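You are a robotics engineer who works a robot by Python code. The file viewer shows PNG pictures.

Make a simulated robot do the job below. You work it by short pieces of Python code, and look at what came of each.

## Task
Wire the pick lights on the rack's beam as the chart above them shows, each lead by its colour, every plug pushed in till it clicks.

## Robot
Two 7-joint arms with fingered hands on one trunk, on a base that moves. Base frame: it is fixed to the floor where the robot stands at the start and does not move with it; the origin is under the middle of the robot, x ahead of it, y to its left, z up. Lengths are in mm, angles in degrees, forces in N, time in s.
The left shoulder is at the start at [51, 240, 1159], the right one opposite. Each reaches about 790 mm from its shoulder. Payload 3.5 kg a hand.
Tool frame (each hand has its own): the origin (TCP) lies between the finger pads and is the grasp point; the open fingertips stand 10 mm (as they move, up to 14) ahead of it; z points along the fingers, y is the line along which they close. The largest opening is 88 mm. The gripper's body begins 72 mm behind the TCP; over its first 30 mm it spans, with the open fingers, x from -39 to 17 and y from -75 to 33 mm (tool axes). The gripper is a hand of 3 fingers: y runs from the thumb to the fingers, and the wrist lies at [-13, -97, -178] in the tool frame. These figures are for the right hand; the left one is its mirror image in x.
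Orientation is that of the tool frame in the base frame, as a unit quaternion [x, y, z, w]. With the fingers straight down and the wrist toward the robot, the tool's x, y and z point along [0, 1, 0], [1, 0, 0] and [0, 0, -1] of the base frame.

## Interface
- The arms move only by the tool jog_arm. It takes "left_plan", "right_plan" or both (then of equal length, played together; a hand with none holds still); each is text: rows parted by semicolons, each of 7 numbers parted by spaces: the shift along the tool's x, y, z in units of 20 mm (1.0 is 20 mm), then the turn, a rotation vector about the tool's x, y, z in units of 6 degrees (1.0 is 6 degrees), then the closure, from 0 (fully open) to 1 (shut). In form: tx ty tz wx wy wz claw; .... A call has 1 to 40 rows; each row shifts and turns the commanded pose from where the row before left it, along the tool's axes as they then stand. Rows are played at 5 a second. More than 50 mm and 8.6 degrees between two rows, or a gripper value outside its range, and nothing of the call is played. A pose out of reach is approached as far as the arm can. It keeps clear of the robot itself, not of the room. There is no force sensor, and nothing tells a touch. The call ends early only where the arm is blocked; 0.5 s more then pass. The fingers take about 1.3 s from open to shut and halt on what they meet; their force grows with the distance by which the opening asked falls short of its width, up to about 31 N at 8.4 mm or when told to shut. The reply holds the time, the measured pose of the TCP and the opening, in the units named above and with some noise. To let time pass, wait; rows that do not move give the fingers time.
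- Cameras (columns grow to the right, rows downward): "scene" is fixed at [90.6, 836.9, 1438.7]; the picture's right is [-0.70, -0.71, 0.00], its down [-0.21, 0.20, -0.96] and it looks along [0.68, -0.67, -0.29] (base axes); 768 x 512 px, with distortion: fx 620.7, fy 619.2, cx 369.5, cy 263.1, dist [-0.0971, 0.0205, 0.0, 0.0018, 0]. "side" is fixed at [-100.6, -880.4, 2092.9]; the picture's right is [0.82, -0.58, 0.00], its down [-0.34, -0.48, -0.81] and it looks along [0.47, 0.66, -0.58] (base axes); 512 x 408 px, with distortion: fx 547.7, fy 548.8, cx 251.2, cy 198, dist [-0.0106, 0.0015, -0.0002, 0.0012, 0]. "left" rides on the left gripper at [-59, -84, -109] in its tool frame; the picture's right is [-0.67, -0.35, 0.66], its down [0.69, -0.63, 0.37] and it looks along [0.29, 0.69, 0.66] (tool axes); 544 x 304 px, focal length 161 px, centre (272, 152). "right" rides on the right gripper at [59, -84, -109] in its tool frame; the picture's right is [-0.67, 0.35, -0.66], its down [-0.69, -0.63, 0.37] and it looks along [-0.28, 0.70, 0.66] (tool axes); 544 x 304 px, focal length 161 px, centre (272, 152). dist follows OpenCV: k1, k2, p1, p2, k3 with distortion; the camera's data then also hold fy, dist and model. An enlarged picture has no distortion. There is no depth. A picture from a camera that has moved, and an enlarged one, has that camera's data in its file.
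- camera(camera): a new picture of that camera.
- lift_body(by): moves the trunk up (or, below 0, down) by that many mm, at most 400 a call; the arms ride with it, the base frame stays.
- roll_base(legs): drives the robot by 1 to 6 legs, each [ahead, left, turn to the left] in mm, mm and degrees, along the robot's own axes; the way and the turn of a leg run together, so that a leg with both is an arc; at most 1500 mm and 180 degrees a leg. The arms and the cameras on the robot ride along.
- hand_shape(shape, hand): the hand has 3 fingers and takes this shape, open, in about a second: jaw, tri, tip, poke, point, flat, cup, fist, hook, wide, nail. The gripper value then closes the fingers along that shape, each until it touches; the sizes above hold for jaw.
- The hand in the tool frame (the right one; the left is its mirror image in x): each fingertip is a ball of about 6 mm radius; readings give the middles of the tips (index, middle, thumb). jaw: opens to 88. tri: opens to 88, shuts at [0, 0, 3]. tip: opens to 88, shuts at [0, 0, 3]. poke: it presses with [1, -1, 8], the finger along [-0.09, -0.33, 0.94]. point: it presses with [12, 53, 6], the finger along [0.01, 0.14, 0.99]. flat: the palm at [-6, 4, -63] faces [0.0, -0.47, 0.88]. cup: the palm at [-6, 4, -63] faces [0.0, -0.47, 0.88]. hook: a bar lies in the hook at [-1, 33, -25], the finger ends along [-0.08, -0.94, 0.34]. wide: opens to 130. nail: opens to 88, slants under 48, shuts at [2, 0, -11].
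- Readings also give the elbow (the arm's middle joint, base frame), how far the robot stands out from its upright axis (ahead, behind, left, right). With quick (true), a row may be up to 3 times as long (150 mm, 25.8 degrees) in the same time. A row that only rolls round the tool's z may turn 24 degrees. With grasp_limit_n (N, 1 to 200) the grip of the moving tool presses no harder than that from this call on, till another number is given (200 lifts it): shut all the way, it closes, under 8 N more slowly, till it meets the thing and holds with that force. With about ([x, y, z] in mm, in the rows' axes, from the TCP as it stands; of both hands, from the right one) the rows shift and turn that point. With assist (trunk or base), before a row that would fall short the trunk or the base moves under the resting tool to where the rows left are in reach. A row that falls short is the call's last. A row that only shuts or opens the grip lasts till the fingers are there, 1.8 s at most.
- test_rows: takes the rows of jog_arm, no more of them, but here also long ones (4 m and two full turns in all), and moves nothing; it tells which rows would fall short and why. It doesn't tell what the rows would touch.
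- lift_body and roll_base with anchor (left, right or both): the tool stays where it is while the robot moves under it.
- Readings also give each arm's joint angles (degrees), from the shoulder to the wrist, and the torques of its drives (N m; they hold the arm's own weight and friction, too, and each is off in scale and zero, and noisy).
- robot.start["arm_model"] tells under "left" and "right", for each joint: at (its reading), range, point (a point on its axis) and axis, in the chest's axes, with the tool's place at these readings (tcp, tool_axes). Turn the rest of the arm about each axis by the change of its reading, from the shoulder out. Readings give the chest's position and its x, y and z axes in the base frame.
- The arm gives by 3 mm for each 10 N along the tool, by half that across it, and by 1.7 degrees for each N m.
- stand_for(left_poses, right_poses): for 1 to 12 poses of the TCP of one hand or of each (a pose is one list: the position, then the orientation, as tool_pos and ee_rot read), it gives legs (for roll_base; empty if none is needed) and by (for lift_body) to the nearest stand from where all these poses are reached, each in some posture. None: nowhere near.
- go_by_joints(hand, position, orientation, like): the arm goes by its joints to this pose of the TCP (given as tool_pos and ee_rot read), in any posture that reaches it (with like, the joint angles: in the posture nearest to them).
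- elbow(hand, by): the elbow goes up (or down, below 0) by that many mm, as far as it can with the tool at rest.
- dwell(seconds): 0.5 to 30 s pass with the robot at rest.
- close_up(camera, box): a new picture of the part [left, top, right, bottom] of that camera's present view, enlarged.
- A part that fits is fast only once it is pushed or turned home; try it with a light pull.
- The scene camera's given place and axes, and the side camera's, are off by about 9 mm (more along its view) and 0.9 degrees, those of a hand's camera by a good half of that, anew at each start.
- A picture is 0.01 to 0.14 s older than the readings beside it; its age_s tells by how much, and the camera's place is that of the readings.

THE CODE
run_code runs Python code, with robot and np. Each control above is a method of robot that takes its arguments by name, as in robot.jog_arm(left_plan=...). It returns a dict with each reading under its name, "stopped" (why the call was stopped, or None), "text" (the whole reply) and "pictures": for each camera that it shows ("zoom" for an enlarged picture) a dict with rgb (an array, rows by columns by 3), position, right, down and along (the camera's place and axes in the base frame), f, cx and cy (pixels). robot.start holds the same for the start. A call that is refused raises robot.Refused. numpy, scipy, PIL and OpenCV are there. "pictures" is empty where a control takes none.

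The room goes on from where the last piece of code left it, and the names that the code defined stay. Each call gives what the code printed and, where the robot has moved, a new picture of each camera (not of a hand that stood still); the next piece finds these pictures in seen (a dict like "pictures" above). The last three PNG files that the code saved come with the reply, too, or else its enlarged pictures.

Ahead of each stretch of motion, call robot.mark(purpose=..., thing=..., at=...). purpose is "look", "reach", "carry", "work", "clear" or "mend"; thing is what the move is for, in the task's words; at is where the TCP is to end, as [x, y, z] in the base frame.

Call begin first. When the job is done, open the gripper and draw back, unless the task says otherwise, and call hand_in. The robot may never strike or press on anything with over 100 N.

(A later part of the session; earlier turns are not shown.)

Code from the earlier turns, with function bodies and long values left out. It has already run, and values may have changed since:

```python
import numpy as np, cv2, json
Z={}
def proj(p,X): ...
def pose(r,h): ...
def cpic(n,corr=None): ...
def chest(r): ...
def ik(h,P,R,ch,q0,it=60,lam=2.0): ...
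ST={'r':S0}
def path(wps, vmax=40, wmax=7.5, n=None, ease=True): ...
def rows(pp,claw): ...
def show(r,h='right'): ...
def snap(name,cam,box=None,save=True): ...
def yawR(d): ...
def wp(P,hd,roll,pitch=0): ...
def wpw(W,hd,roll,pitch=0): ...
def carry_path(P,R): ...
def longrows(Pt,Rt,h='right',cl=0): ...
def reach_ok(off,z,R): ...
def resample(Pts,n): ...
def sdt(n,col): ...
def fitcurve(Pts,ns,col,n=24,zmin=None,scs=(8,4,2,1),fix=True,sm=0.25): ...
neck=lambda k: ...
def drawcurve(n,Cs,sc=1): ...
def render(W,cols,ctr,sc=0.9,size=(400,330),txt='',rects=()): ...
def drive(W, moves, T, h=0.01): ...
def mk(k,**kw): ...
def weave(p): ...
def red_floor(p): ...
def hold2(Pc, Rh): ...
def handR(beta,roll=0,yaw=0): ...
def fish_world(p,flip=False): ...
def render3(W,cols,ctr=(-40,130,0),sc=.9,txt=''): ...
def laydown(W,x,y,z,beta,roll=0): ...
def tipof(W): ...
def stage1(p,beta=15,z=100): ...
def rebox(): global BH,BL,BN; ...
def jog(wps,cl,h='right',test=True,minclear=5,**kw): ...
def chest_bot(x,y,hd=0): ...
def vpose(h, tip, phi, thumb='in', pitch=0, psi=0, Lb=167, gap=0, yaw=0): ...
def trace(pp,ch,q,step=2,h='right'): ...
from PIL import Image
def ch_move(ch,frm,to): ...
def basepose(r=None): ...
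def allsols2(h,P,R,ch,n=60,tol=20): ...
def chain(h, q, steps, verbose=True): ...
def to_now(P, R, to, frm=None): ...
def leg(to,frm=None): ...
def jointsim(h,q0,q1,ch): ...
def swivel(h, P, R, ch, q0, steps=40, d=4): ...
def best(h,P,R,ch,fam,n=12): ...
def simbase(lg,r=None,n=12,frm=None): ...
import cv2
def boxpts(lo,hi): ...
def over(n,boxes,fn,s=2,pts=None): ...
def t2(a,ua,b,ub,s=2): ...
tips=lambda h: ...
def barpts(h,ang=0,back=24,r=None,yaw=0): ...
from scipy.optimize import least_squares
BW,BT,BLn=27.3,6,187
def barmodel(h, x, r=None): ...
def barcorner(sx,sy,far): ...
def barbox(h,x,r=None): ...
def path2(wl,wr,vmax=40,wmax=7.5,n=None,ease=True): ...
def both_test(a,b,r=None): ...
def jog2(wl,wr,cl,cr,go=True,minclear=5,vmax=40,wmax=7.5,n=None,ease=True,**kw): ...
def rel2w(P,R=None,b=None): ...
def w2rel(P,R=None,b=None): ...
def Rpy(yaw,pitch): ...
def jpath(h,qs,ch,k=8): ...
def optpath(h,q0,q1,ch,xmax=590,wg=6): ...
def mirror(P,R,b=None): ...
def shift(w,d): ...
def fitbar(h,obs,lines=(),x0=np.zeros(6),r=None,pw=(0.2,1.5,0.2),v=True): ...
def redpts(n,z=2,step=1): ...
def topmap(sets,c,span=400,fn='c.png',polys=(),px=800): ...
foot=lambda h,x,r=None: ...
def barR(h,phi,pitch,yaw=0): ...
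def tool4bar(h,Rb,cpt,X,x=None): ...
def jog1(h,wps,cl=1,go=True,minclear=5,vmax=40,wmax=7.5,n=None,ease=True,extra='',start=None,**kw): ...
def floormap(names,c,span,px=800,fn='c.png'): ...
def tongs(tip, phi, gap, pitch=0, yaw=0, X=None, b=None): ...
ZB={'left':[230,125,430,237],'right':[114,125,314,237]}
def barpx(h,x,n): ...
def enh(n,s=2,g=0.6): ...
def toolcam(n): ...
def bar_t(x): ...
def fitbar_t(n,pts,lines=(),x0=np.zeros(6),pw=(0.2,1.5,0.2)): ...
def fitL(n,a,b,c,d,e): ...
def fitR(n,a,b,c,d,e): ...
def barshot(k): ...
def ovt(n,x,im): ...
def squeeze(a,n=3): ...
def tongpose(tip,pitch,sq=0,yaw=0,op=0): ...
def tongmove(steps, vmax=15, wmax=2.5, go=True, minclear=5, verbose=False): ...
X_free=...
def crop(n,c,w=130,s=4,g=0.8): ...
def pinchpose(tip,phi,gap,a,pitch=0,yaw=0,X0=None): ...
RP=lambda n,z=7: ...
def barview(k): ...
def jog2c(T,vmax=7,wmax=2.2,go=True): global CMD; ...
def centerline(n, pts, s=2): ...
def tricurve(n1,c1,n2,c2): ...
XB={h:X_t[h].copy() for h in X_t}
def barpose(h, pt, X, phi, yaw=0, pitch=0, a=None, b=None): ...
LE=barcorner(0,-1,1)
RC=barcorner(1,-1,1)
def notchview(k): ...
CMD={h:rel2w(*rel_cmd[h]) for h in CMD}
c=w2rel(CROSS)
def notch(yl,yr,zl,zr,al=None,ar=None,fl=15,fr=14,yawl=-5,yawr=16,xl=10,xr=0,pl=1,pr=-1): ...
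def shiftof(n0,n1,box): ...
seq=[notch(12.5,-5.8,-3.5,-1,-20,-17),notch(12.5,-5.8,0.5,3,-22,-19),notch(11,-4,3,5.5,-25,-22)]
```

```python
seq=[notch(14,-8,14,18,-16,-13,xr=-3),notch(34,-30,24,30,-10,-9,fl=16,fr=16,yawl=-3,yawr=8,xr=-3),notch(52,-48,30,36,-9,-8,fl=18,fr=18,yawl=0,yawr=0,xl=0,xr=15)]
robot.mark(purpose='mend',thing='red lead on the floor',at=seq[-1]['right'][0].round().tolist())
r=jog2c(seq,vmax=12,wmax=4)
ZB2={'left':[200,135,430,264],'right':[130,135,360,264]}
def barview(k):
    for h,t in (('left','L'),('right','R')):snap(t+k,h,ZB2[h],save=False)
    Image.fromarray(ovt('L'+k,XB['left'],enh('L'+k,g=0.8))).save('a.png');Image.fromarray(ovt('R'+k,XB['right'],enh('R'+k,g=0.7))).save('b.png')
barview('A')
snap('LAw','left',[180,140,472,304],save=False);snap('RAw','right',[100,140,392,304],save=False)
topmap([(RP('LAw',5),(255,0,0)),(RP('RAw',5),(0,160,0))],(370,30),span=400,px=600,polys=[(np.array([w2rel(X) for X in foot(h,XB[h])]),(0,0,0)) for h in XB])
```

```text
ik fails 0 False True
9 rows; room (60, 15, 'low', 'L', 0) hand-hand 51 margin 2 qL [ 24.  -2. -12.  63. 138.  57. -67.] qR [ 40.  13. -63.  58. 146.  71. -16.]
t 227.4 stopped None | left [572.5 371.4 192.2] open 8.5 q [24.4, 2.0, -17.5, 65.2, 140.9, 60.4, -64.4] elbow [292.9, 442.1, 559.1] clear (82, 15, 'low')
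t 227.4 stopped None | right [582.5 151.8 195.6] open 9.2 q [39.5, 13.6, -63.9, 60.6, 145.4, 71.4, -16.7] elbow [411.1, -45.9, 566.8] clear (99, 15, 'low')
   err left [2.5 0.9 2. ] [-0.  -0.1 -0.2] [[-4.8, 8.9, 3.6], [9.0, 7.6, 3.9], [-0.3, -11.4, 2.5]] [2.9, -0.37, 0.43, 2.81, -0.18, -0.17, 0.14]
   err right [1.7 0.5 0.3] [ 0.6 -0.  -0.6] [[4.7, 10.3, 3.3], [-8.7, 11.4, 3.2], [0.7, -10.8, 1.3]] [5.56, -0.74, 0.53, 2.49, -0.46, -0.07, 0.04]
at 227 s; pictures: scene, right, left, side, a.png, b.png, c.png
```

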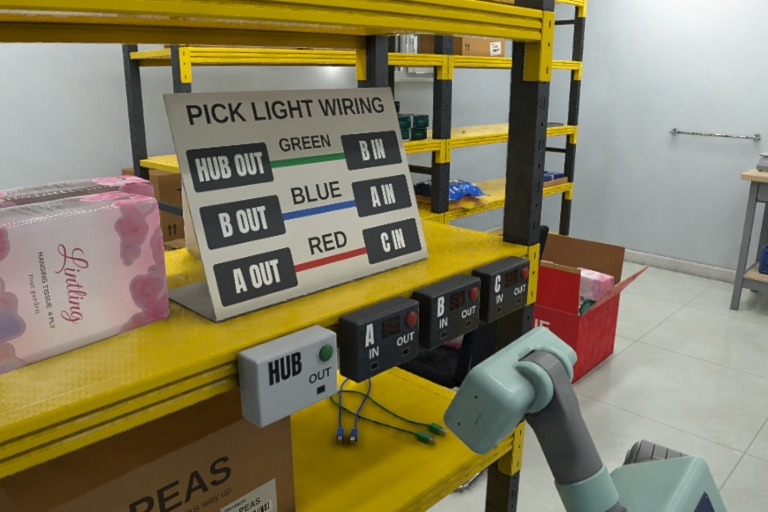

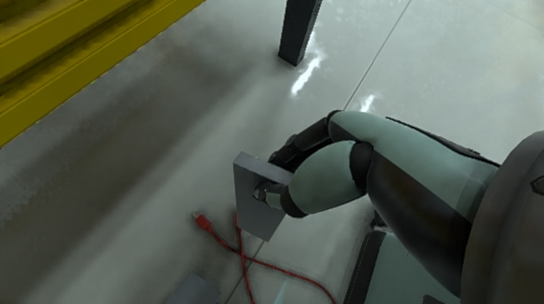

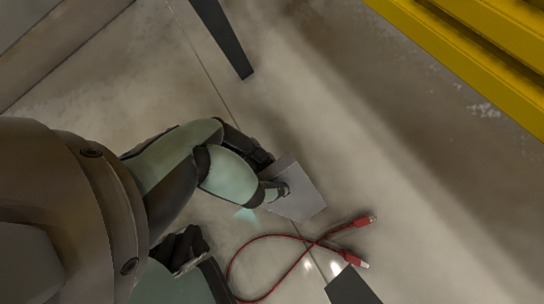

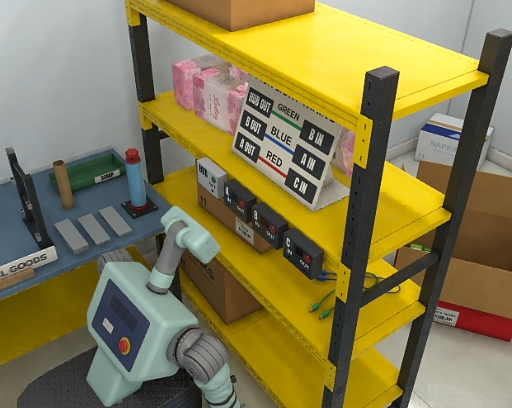

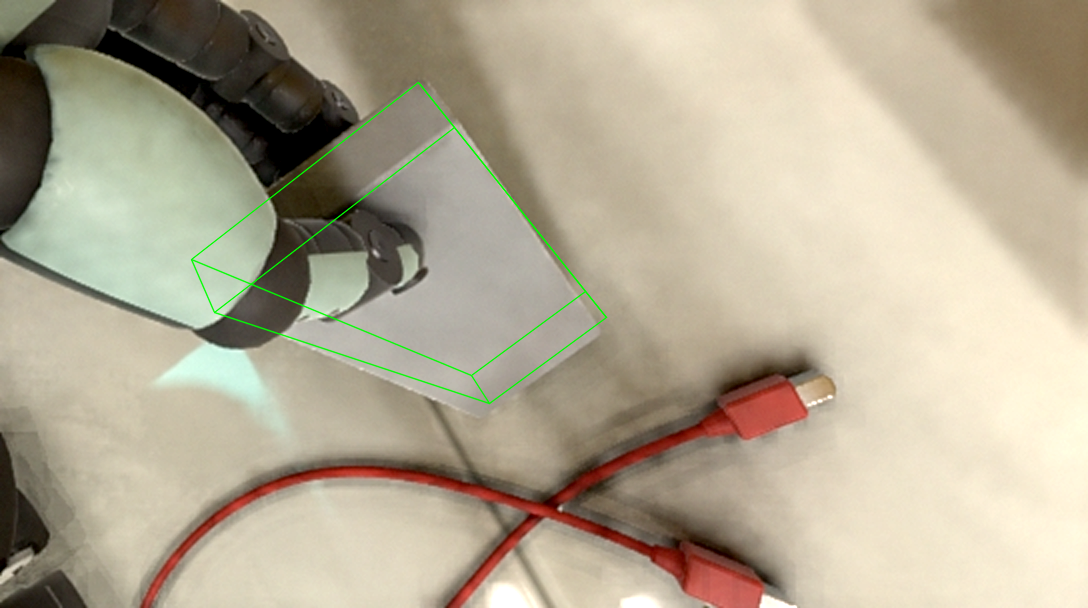

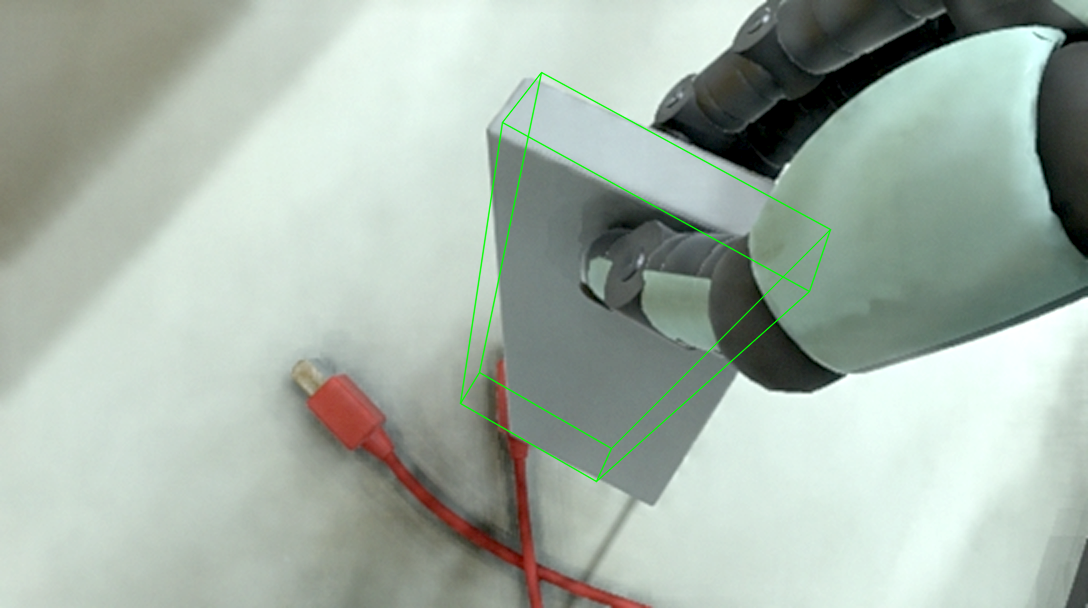

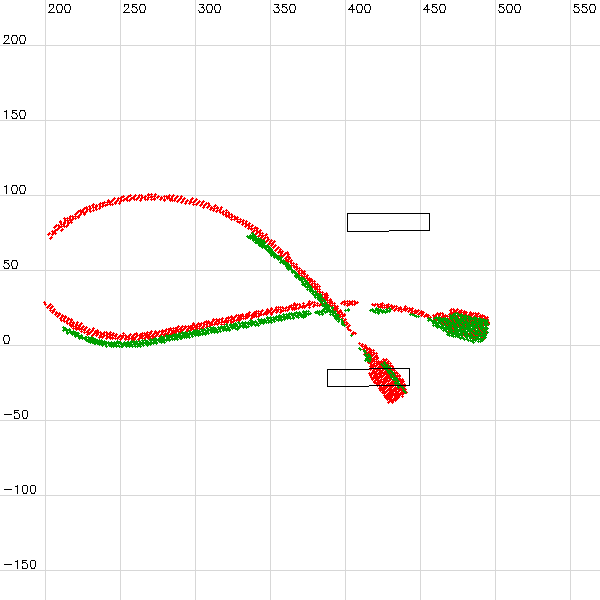

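```python
XB['left']=fitL('LA',(425,79),(459,122),(604,333),(479,417),(295,343))
XB['right']=fitR('RA',(527,75),(486,131),(508,434),(654,506),(735,378))
for h in XB:print(h,np.array([w2rel(X) for X in foot(h,XB[h])]))
for n in ('LAw','RAw'):
    X=RP(n,11);A_=X[(X[:,0]>463)&(X[:,1]>-5)];B_=X[(X[:,0]>412)&(X[:,1]<-6)];print(n,A_.mean(0),A_[:,0].max(),B_.mean(0))
```

```text
LA [ 1.6 -1.1  3.9 -7.3 15.8 -2.2] res [-0.6 -0.3 -0.1  0.8 -1.4  0.2  1.1  0.2  1.7]
RA [ -1.2  -0.3   2.   -5.1 -33.1  -0.7] res [-1.1  1.1  0.9 -1.3  0.8  0.3 -0.9 -0.5  0.5]
left [[450.6  73.2  34.5]
 [450.8  84.5  30.5]
 [396.2  85.6  31. ]
 [396.   74.3  35. ]]
right [[367.8 -19.9  44.9]
 [368.4 -31.1  40.6]
 [422.4 -25.8  34.7]
 [421.8 -14.6  38.9]]
LAw [479.7  16.1  11. ] 494.658695429474 [428.2 -20.4  11. ]
RAw [479.   10.6  11. ] 493.89222759038677 [427.6 -18.5  11. ]
at 227 s; pictures: none, as the robot has not moved
```

```python
import inspect,time
print(LE,RC,BW,BT,BLn,XB,X_free)
for c in ['left','right','scene','side']:
    snap('n_'+c,c,save=False)
Image.fromarray(np.vstack([cv2.resize(Z['n_left']['rgb'],None,fx=2,fy=2,interpolation=cv2.INTER_CUBIC),cv2.resize(Z['n_right']['rgb'],None,fx=2,fy=2,interpolation=cv2.INTER_CUBIC)])).save('a.png')
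Image.fromarray(Z['n_scene']['rgb']).save('b.png');Image.fromarray(Z['n_side']['rgb']).save('c.png')
```

```text
[  0.  -6. 163.] [ 27.3  -6.  163. ] 27.3 6 187 {'left': array([ 1.6, -1.1,  3.9, -7.3, 15.8, -2.2]), 'right': array([ -1.2,  -0.3,   2. ,  -5.1, -33.1,  -0.7])} {'left': array([ 0.7, -0.4,  2.7, -2.8, -1.2, -2.6]), 'right': array([ 2.2, -0.1,  1.4, -5. , -3.6,  0.1])}
at 227 s; pictures: a.png, b.png, c.png
```

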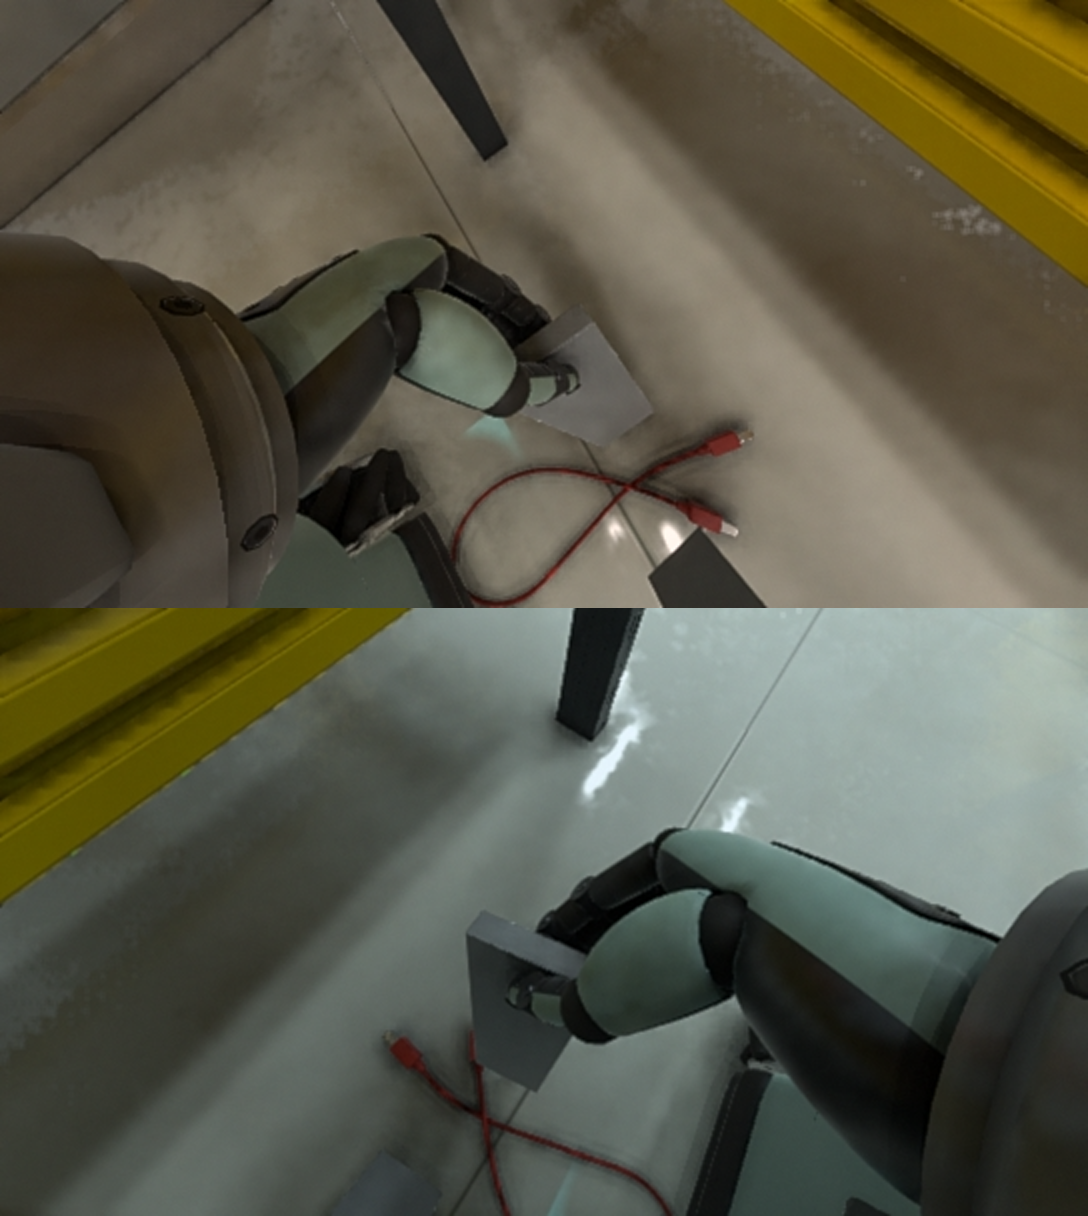

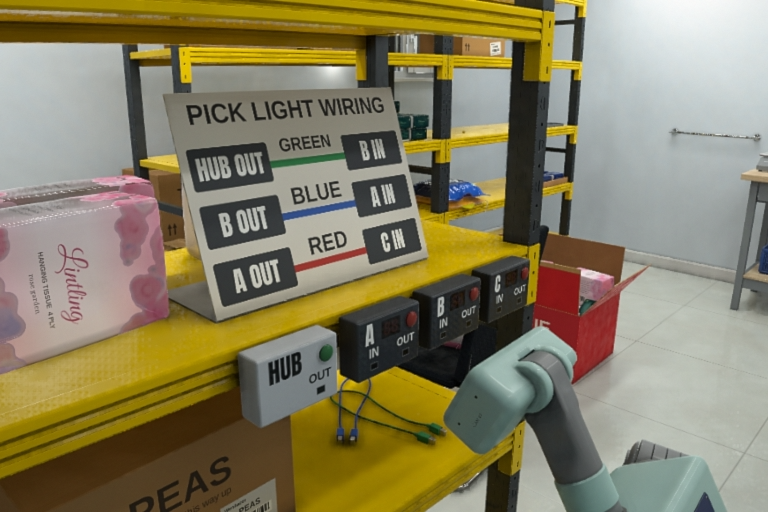

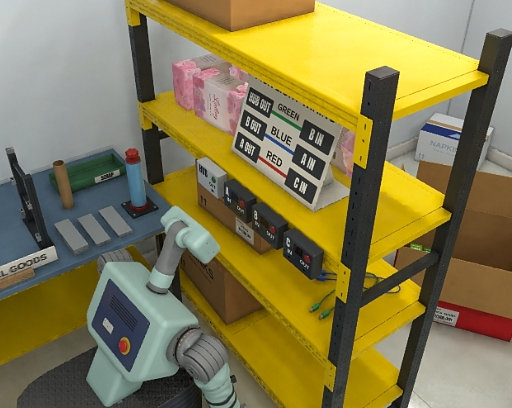

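```python
r=ST['r']
for h in ('left','right'):
    P,R=w2rel(*pose(r,h));print(h,P,'\n',R.round(3));print([w2rel(x).round(1) for x in foot(h,XB[h])]);print(r[h+'_fingertips'],r[h+'_joint torques'])
    print('cmd',w2rel(CMD[h][0]))
print(ZB2)
barview('z0')
```

```text
left [425.8 138.1 192.2] 
 [[-1.   0.1  0.3]
 [-0.1  0.9 -0.4]
 [-0.3 -0.4 -0.9]]
[array([450.6,  73.2,  34.5]), array([450.8,  84.5,  30.5]), array([396.2,  85.6,  31. ]), array([396. ,  74.3,  35. ])]
[[-4.8, 8.9, 3.6], [9.0, 7.6, 3.9], [-0.3, -11.4, 2.5]] [2.9, -0.37, 0.43, 2.81, -0.18, -0.17, 0.14]
cmd [423.3 137.2 190.2]
right [416.2 -81.5 195.6] 
 [[ 0.9  0.1  0.4]
 [-0.1 -0.9  0.4]
 [ 0.4 -0.4 -0.8]]
[array([367.8, -19.9,  44.9]), array([368.4, -31.1,  40.6]), array([422.4, -25.8,  34.7]), array([421.8, -14.6,  38.9])]
[[4.7, 10.3, 3.3], [-8.7, 11.4, 3.2], [0.7, -10.8, 1.3]] [5.56, -0.74, 0.53, 2.49, -0.46, -0.07, 0.04]
cmd [414.5 -82.  195.3]
{'left': [200, 135, 430, 264], 'right': [130, 135, 360, 264]}
at 227 s; pictures: a.png, b.png
```

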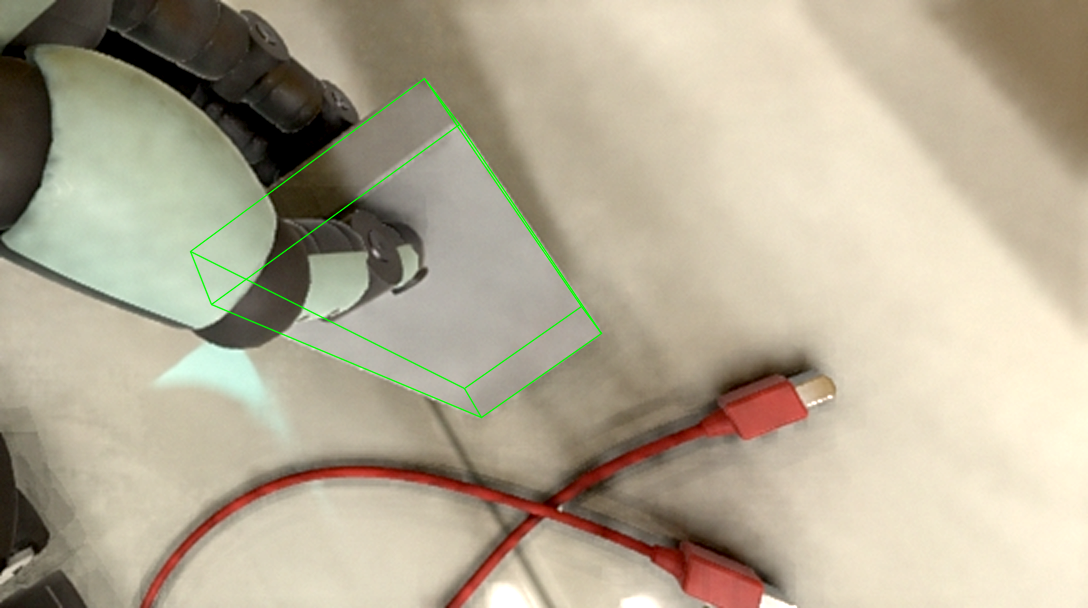

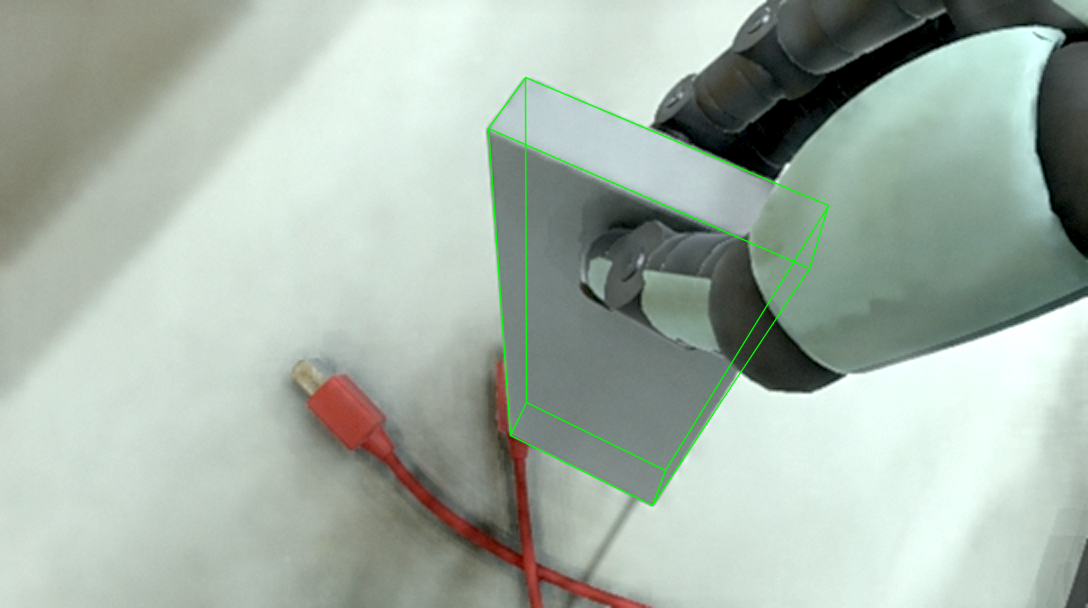

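```python
OE=barcorner(0,1,1);print(OE)
def withyaw(h,yw,f):
    x0=XB[h].copy();XB[h]=x0.copy();XB[h][4]=yw
    try:return f()
    finally:XB[h]=x0
r=ST['r']
for x in (420,435,450):
  for phi in (14,18):
    A=barpose('right',OE,(x,-80,-1),phi)
    B=withyaw('right',-13,lambda:barpose('right',OE,(x,-80,-1),phi))
    pp=path([CMD['right'],A,B],30,6)
    t=robot.test_rows(right_plan=rows(pp,1))['text']
    ch=chest(r);q=np.array(r['right_joint angles']);out=[]
    for P,R in (A,B):
        q,ok=ik('right',P,R,ch,q);out.append((ok,np.round(q)))
    print(x,phi,w2rel(A[0]).round(),w2rel(B[0]).round(),out,len(pp),t[:300])
```

```text
[  0.   6. 163.]
420 14 [ 418. -115.  163.] [ 420. -116.  163.] [(True, array([ 42.,   3., -64.,  34., 135.,  64.,   2.])), (True, array([ 45.,   8., -58.,  43., 158.,  68., -32.]))] 8 every row is in reach
right fingertips at the last pose, as now bent (base frame): [[597.0, 110.0, 159.0], [583.0, 109.0, 156.0], [591.0, 130.0, 166.0]]
420 18 [ 418. -127.  160.] [ 420. -127.  161.] [(True, array([ 40.,   8., -62.,  39., 136.,  59.,   3.])), (True, array([ 43.,  12., -57.,  47., 162.,  63., -32.]))] 8 every row is in reach
right fingertips at the last pose, as now bent (base frame): [[598.0, 99.0, 156.0], [585.0, 98.0, 153.0], [592.0, 118.0, 164.0]]
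435 14 [ 433. -115.  163.] [ 435. -116.  163.] [(True, array([ 44.,   2., -63.,  30., 136.,  61.,   2.])), (True, array([ 47.,   7., -57.,  39., 159.,  66., -33.]))] 8 every row is in reach
right fingertips at the last pose, as now bent (base frame): [[612.0, 112.0, 159.0], [598.0, 111.0, 156.0], [606.0, 131.0, 166.0]]
435 18 [ 433. -127.  160.] [ 435. -127.  161.] [(True, array([ 42.,   7., -62.,  36., 137.,  57.,   3.])), (True, array([ 44.,  10., -54.,  43., 162.,  61., -35.]))] 8 every row is in reach
right fingertips at the last pose, as now bent (base frame): [[613.0, 101.0, 156.0], [600.0, 100.0, 153.0], [607.0, 120.0, 164.0]]
450 14 [ 448. -115.  163.] [ 450. -116.  163.] [(True, array([ 47.,   0., -62.,  25., 138.,  58.,   3.])), (True, array([ 49.,   5., -55.,  35., 161.,  63., -34.]))] 8 every row is in reach
right fingertips at the last pose, as now bent (base frame): [[627.0, 113.0, 159.0], [613.0, 112.0, 156.0], [621.0, 133.0, 166.0]]
450 18 [ 448. -127.  160.] [ 450. -127.  161.] [(True, array([ 44.,   5., -61.,  32., 139.,  55.,   4.])), (True, array([ 46.,   9., -50.,  39., 162.,  59., -37.]))] 9 every row is in reach
right fingertips at the last pose, as now bent (base frame): [[628.0, 102.0, 156.0], [614.0, 102.0, 153.0], [622.0, 121.0, 165.0]]
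at 227 s; pictures: scene, side
```

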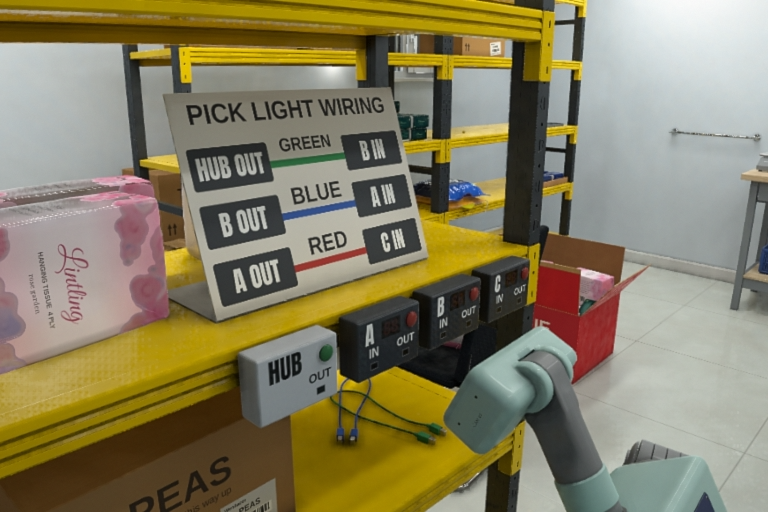

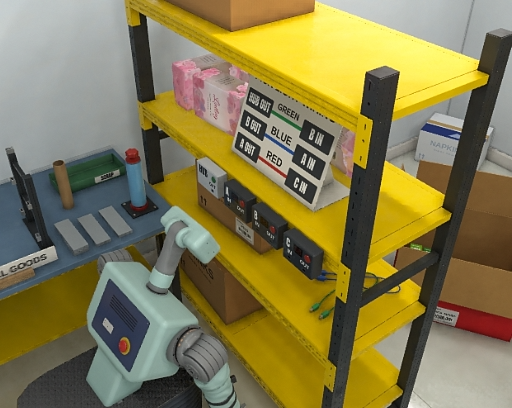

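```python
X14={'left':XB['left'].copy(),'right':XB['right'].copy()};X14['right'][4]=-14
def testT(Ts,lab=''):
    a,b=path2([CMD['left']]+[t['left'] for t in Ts],[CMD['right']]+[t['right'] for t in Ts],45,8)
    print(lab,end=' ');w,hh=both_test(a,b)
    t=robot.test_rows(left_plan=rows(a,1),right_plan=rows(b,1))['text'];print('    ','OK' if 'fall short' not in t else t[:400])
for yaw in (-20,-30,-40,-50):
  for phi in (16,):
    T1=pinchpose((428,-19.5,30),phi,30,None,0,yaw,X14);T2=pinchpose((428,-19.5,6),phi,13,-12,0,yaw,X14);T3=pinchpose((462,-18,8),phi,13,-12,5,-25,X14)
    testT([T1,T2],'yaw %d'%yaw);testT([T1,T2,T3],'   dest')
```

```text
yaw -20 6 rows; room (51, 15, 'low', 'L', 6) hand-hand -9 margin 5 qL [ 42.  -6. -21.  34. 141.  43. -61.] qR [ 43.   4. -54.  42. 159.  65. -14.]
     OK
   dest 6 rows; room (41, 15, 'low', 'L', 6) hand-hand -4 margin 7 qL [ 45.  -4. -21.  29. 142.  33. -59.] qR [ 46.  -2. -53.  32. 154.  63.  -4.]
     OK
yaw -30 7 rows; room (46, 15, 'low', 'L', 7) hand-hand -8 margin 7 qL [ 45.  -5. -23.  30. 147.  38. -71.] qR [ 43.   1. -51.  40. 157.  68.  -7.]
     OK
   dest 8 rows; room (41, 15, 'low', 'L', 8) hand-hand -12 margin 7 qL [ 45.  -4. -22.  29. 142.  33. -59.] qR [ 46.  -2. -52.  32. 153.  63.  -4.]
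     OK
yaw -40 8 rows; room (39, 19, 'low', 'L', 6) hand-hand -12 margin 8 qL [ 50.  -5. -24.  24. 155.  33. -81.] qR [ 43.  -2. -48.  37. 156.  69.   1.]
     OK
   dest 10 rows; room (38, 19, 'low', 'L', 6) hand-hand -13 margin 9 qL [ 45.  -4. -22.  29. 143.  33. -59.] qR [ 46.  -2. -52.  32. 153.  63.  -4.]
     OK
yaw -50 ik fails 9 False True
9 rows; room (23, 19, 'low', 'L', 7) hand-hand -12 margin 2 qL [ 57.  -6. -21.  11. 162.  23. -91.] qR [ 44.  -6. -45.  32. 155.  68.   9.]
     OK
   dest ik fails 8 False True
12 rows; room (21, 19, 'low', 'L', 7) hand-hand -15 margin 2 qL [ 45.  -3. -25.  29. 144.  34. -57.] qR [ 46.  -2. -51.  32. 152.  63.  -4.]
     OK
at 227 s; pictures: scene, side
```

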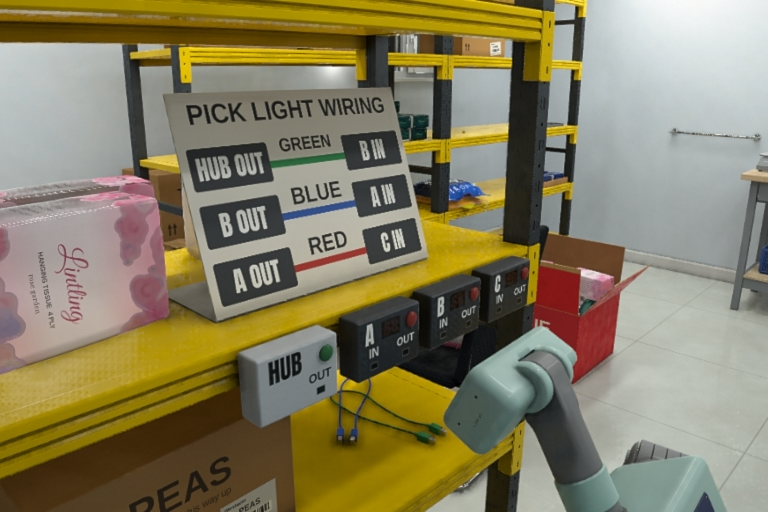

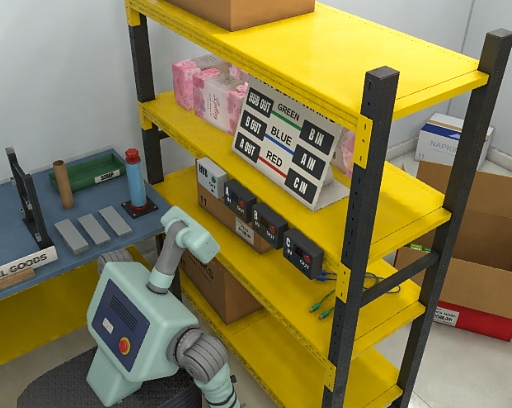

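```python
A0=barpose('right',OE,(420,-70,22),18);A=barpose('right',OE,(432,-80,-1.5),17)
robot.mark(purpose='mend',thing='red lead on the floor: straighten the bar in the grip',at=[float(v) for v in A[0]])
r=jog1('right',[A0,A],1,vmax=14,wmax=3,start=CMD['right'])
if r:
    CMD['right']=A;print(r['right_joint torques']);print([w2rel(x).round(1) for x in foot('right',XB['right'])]);barview('z1')
```

```text
7 rows; room (86, 15, 'low', 7) margin 18 q [ 42.   6. -63.  35. 137.  59.   3.]
t 229.1 stopped None | right [599.5 111.  163. ] open 9.2 q [40.9, 7.6, -61.7, 39.9, 136.4, 60.6, 0.9] elbow [411.9, -10.4, 570.5] clear (87, 15, 'low')
   err [-0.8  0.3  2.5] [ 0.2 -0.2  0.3] [[4.7, 10.3, 3.3], [-8.7, 11.4, 3.2], [0.2, -11.0, 1.9]]
[6.47, -1.51, 0.64, 1.46, -0.1, -0.2, -0.03]
[array([404.1, -67.9,   4.6]), array([404.2, -79.4,   1. ]), array([458.8, -79.1,   1.2]), array([458.7, -67.6,   4.7])]
at 229 s; pictures: scene, right, side, a.png, b.png
```

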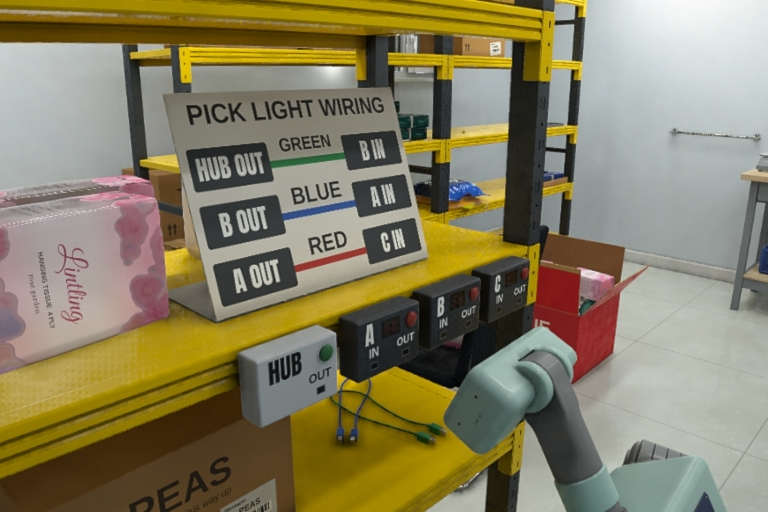

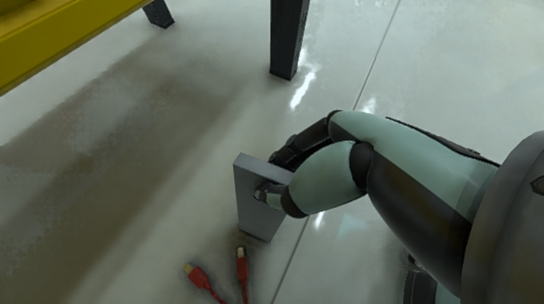

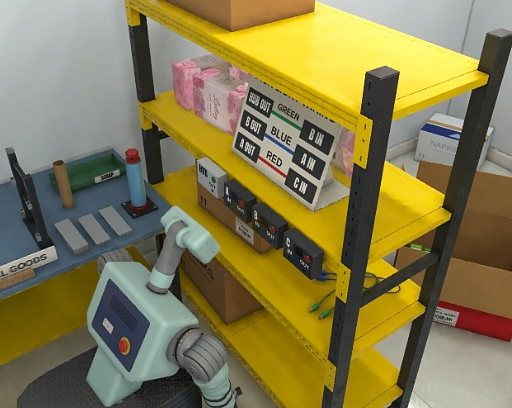

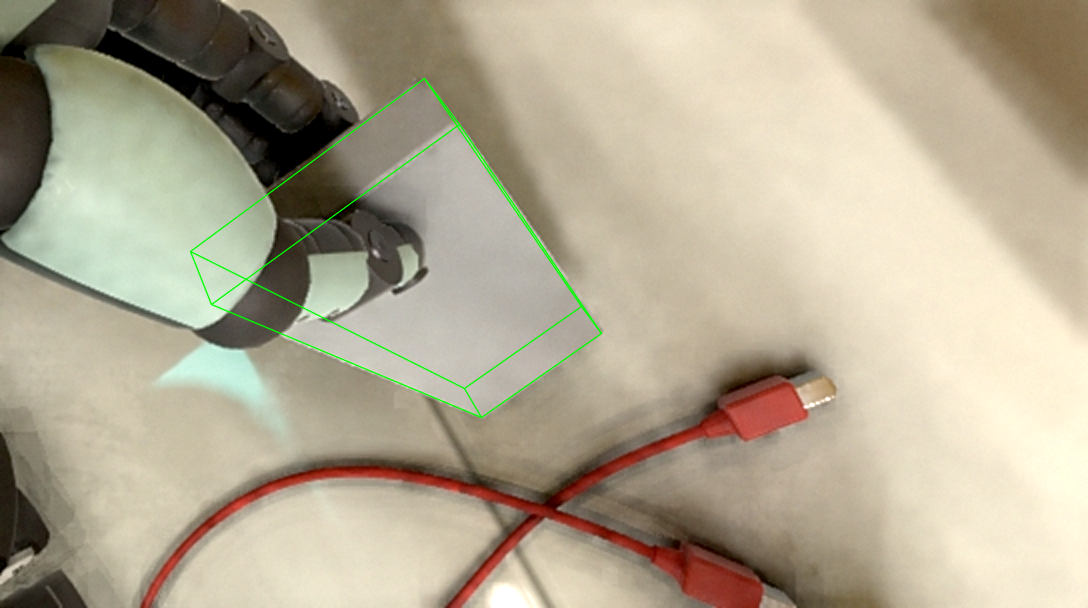

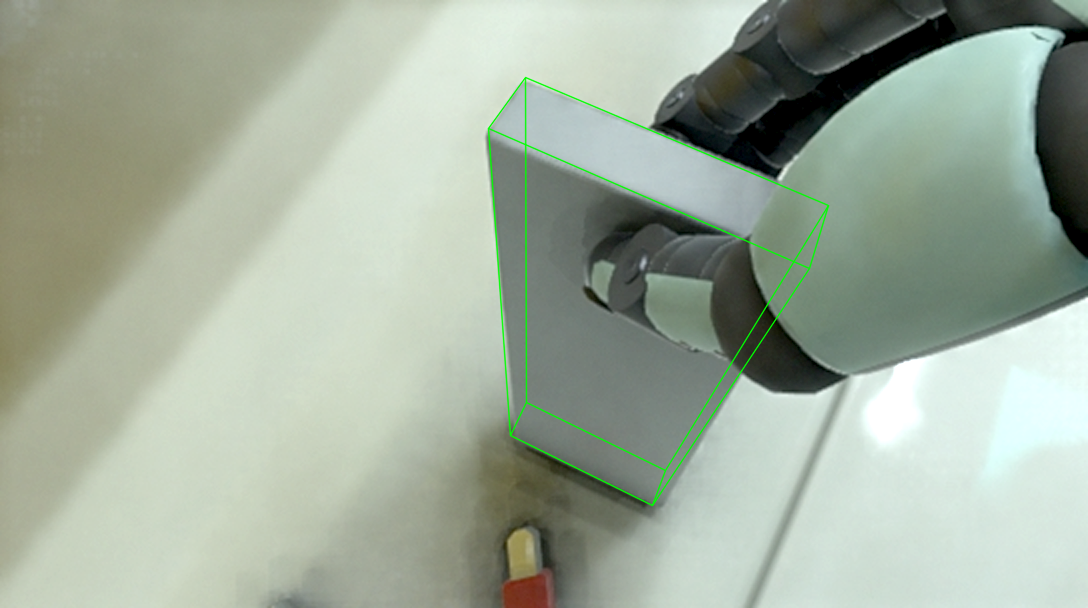

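```python
A1=barpose('right',OE,(432,-80,-5),17)
pp=[CMD['right'],A1]+[withyaw('right',yw,lambda:barpose('right',OE,(432,-80,-5),17)) for yw in np.linspace(-33.1,-12,8)[1:]]
L=rows(pp,1);t=robot.test_rows(right_plan=L)['text'];print(t[:200])
if 'fall short' not in t:
    r=robot.jog_arm(right_plan=L);show(r);CMD['right']=pp[-1];P,R=pose(r,'right');print(P-pp[-1][0],r['right_joint torques'],r['right_fingertips'])
    XB['right'][4]=-14;barview('z2')
```

```text
every row is in reach
right fingertips at the last pose, as now bent (base frame): [[610.0, 103.0, 153.0], [597.0, 102.0, 150.0], [603.0, 122.0, 161.0]]
t 231.1 stopped None | right [603.6 110.3 158.9] open 10.2 q [44.2, 10.2, -53.9, 44.3, 161.0, 63.6, -36.3] elbow [436.9, -20.0, 573.6] clear (36, 15, 'low')
[ 1.4 -0.5  1.6] [6.15, -0.73, 0.41, 2.04, 0.27, -0.45, -0.12] [[5.1, 8.9, 2.5], [-8.8, 10.2, 2.9], [-0.7, -11.4, 2.6]]
at 231 s; pictures: scene, right, side, a.png, b.png
```

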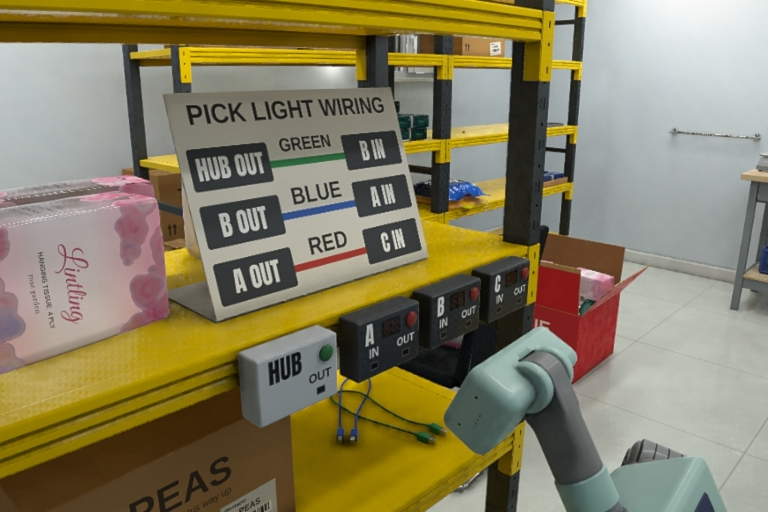

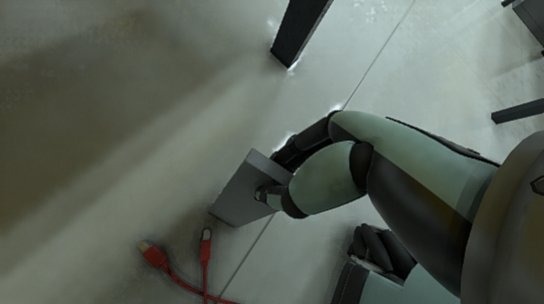

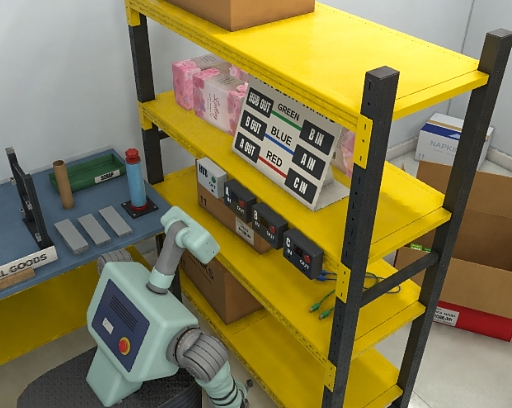

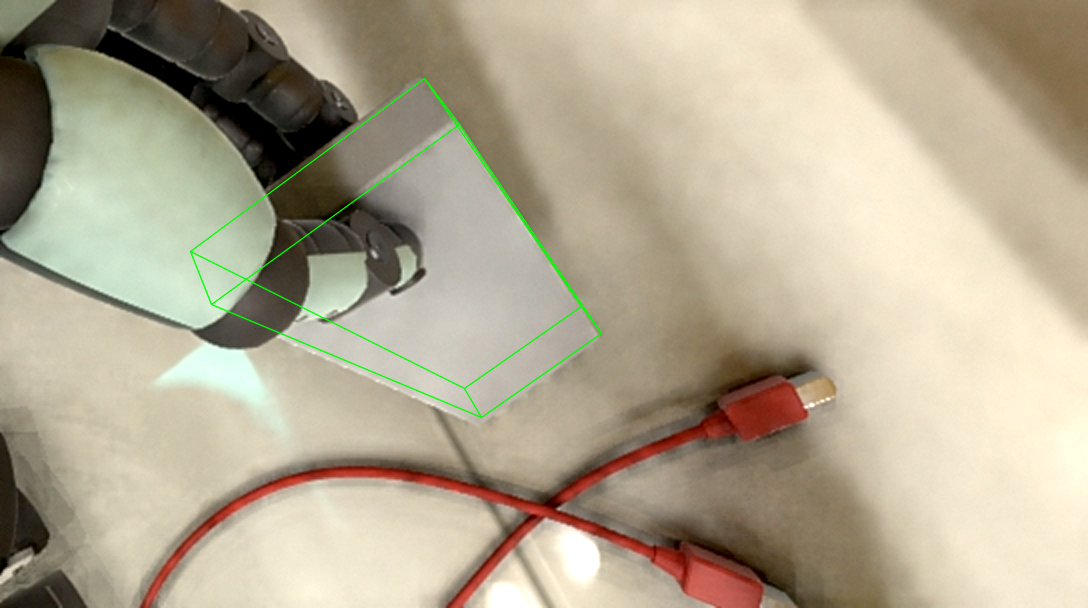

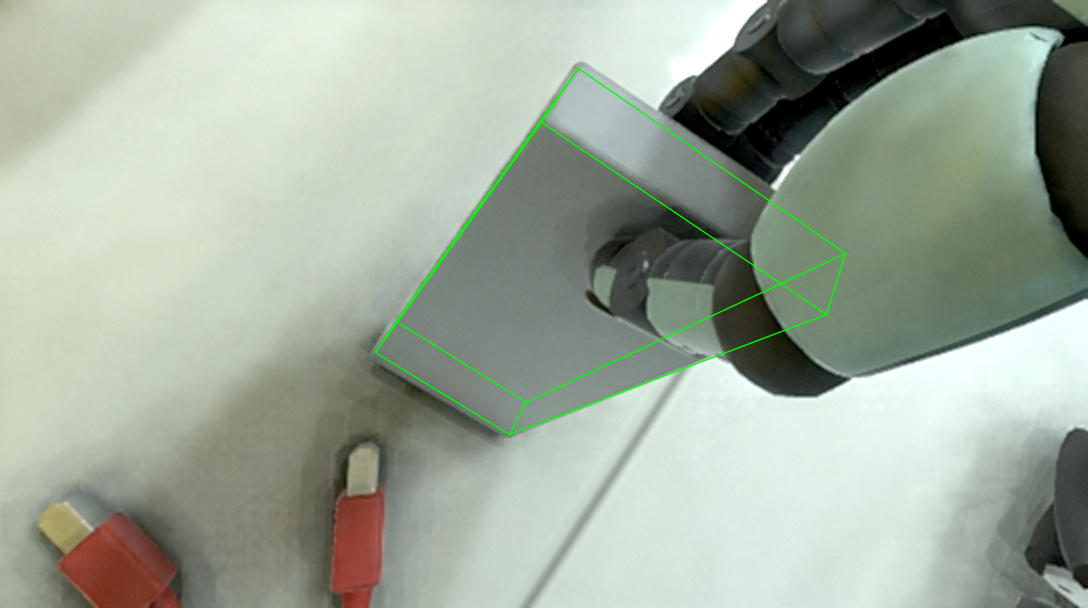

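```python
from scipy.ndimage import map_coordinates,gaussian_filter
def autofit(n,h,x0,it=4,verbose=True):
    s=-1 if h=='left' else 1
    E=[((s,1,0),(s,-1,0),.15,.85),((s,-1,0),(s,-1,1),.03,.95),((s,-1,1),(-s,-1,1),.1,.9),((-s,-1,0),(-s,-1,1),.42,.95),((s,1,0),(-s,1,0),.04,.3),((s,-1,0),(-s,-1,0),.04,.3)]
    p=toolcam(n);g=gaussian_filter(Z[n]['rgb'].astype(float).mean(2),0.8);x=np.array(x0,float)
    def ends(x,e):
        O,G=bar_t(x);return [np.array(proj(p,O+G@barcorner(*c))) for c in e[:2]]
    for k in range(it):
        obs=[];W=[5,3,2,2,2,2][k]
        for e in E:
            O,G=bar_t(x);A,B=[O+G@barcorner(*c) for c in e[:2]];a,b=ends(x,e);d=(b-a)/np.linalg.norm(b-a);nn=np.array([-d[1],d[0]])
            u0,u1=np.array(proj(p,A+(B-A)*e[2])),np.array(proj(p,A+(B-A)*e[3]))
            for seg in np.array_split(np.linspace(0,1,24),3):
                U=u0+np.outer(seg,u1-u0);ts=np.arange(-W-1,W+1.01,.25);S=U[:,None]+ts[None,:,None]*nn
                pr=map_coordinates(g,[S[...,1],S[...,0]],order=1,mode='nearest').mean(0);gr=np.abs(pr[8:]-pr[:-8]);i=gr.argmax()
                if gr[i]>2.5:obs.append((e,U.mean(0)+ts[i+4]*nn))
        def f(y):
            out=[]
            for e,u in obs:
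                a,b=ends(y,e);d=(b-a)/np.linalg.norm(b-a);w=u-a;out.append(d[0]*w[1]-d[1]*w[0])
            return np.r_[out,(y[:3]-np.array(x0)[:3])*[.3,1.0,.3],(y[3:]-np.array(x0)[3:])*0.05]
        sol=least_squares(f,x,loss='soft_l1',f_scale=0.6);x=sol.x
    if verbose:print(n,x.round(1),'rms',np.sqrt((sol.fun[:-6]**2).mean()).round(2),len(obs))
    return x
def refit(k,upd=True):
    for h,t in (('left','L'),('right','R')):
        snap(t+k,h,ZB2[h],save=False);x=autofit(t+k,h,XB[h])
        if upd:XB[h]=x
    Image.fromarray(ovt('L'+k,XB['left'],enh('L'+k,g=0.8))).save('a.png');Image.fromarray(ovt('R'+k,XB['right'],enh('R'+k,g=0.7))).save('b.png')
print(autofit('Lz0','left',XB['left']));print(autofit('Rz0','right',np.array([-1.2,-0.3,2,-5.1,-33.1,-0.7])))
refit('z3')
for h in ('left','right'):print(h,[w2rel(x).round(1) for x in foot(h,XB[h])])
snap('Lf','left',save=False);snap('Rf','right',save=False)
rl=np.array([w2rel(x) for x in redpts('Lf',6)]);rr=np.array([w2rel(x) for x in redpts('Rf',6)])
topmap([(rl,(255,0,0)),(rr,(0,0,255))],(400,10),300,polys=[(np.array([w2rel(x) for x in foot(h,XB[h])]),(0,120,0)) for h in ('left','right')])
```

```text
Lz0 [ 1.5 -0.9  4.3 -7.5 15.8 -4.5] rms 0.63 17
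[ 1.5 -0.9  4.3 -7.5 15.8 -4.5]
Rz0 [ -0.7  -1.    1.1  -5.4 -33.   -0.3] rms 0.62 18
[ -0.7  -1.    1.1  -5.4 -33.   -0.3]
Lz3 [ 1.6 -1.2  3.  -7.1 16.4 -4.3] rms 0.48 17
Rz3 [  0.4  -1.2  -0.9  -4.3 -14.2  -2. ] rms 0.57 18
left [array([448.6,  72.5,  35.4]), array([448.4,  83.8,  31.2]), array([393.8,  83.3,  33.1]), array([394. ,  72. ,  37.2])]
right [array([401.2, -69. ,   4.8]), array([401.7, -80.4,   1.1]), array([456.2, -77.9,  -0.1]), array([455.8, -66.5,   3.6])]
at 231 s; pictures: a.png, b.png, c.png
```

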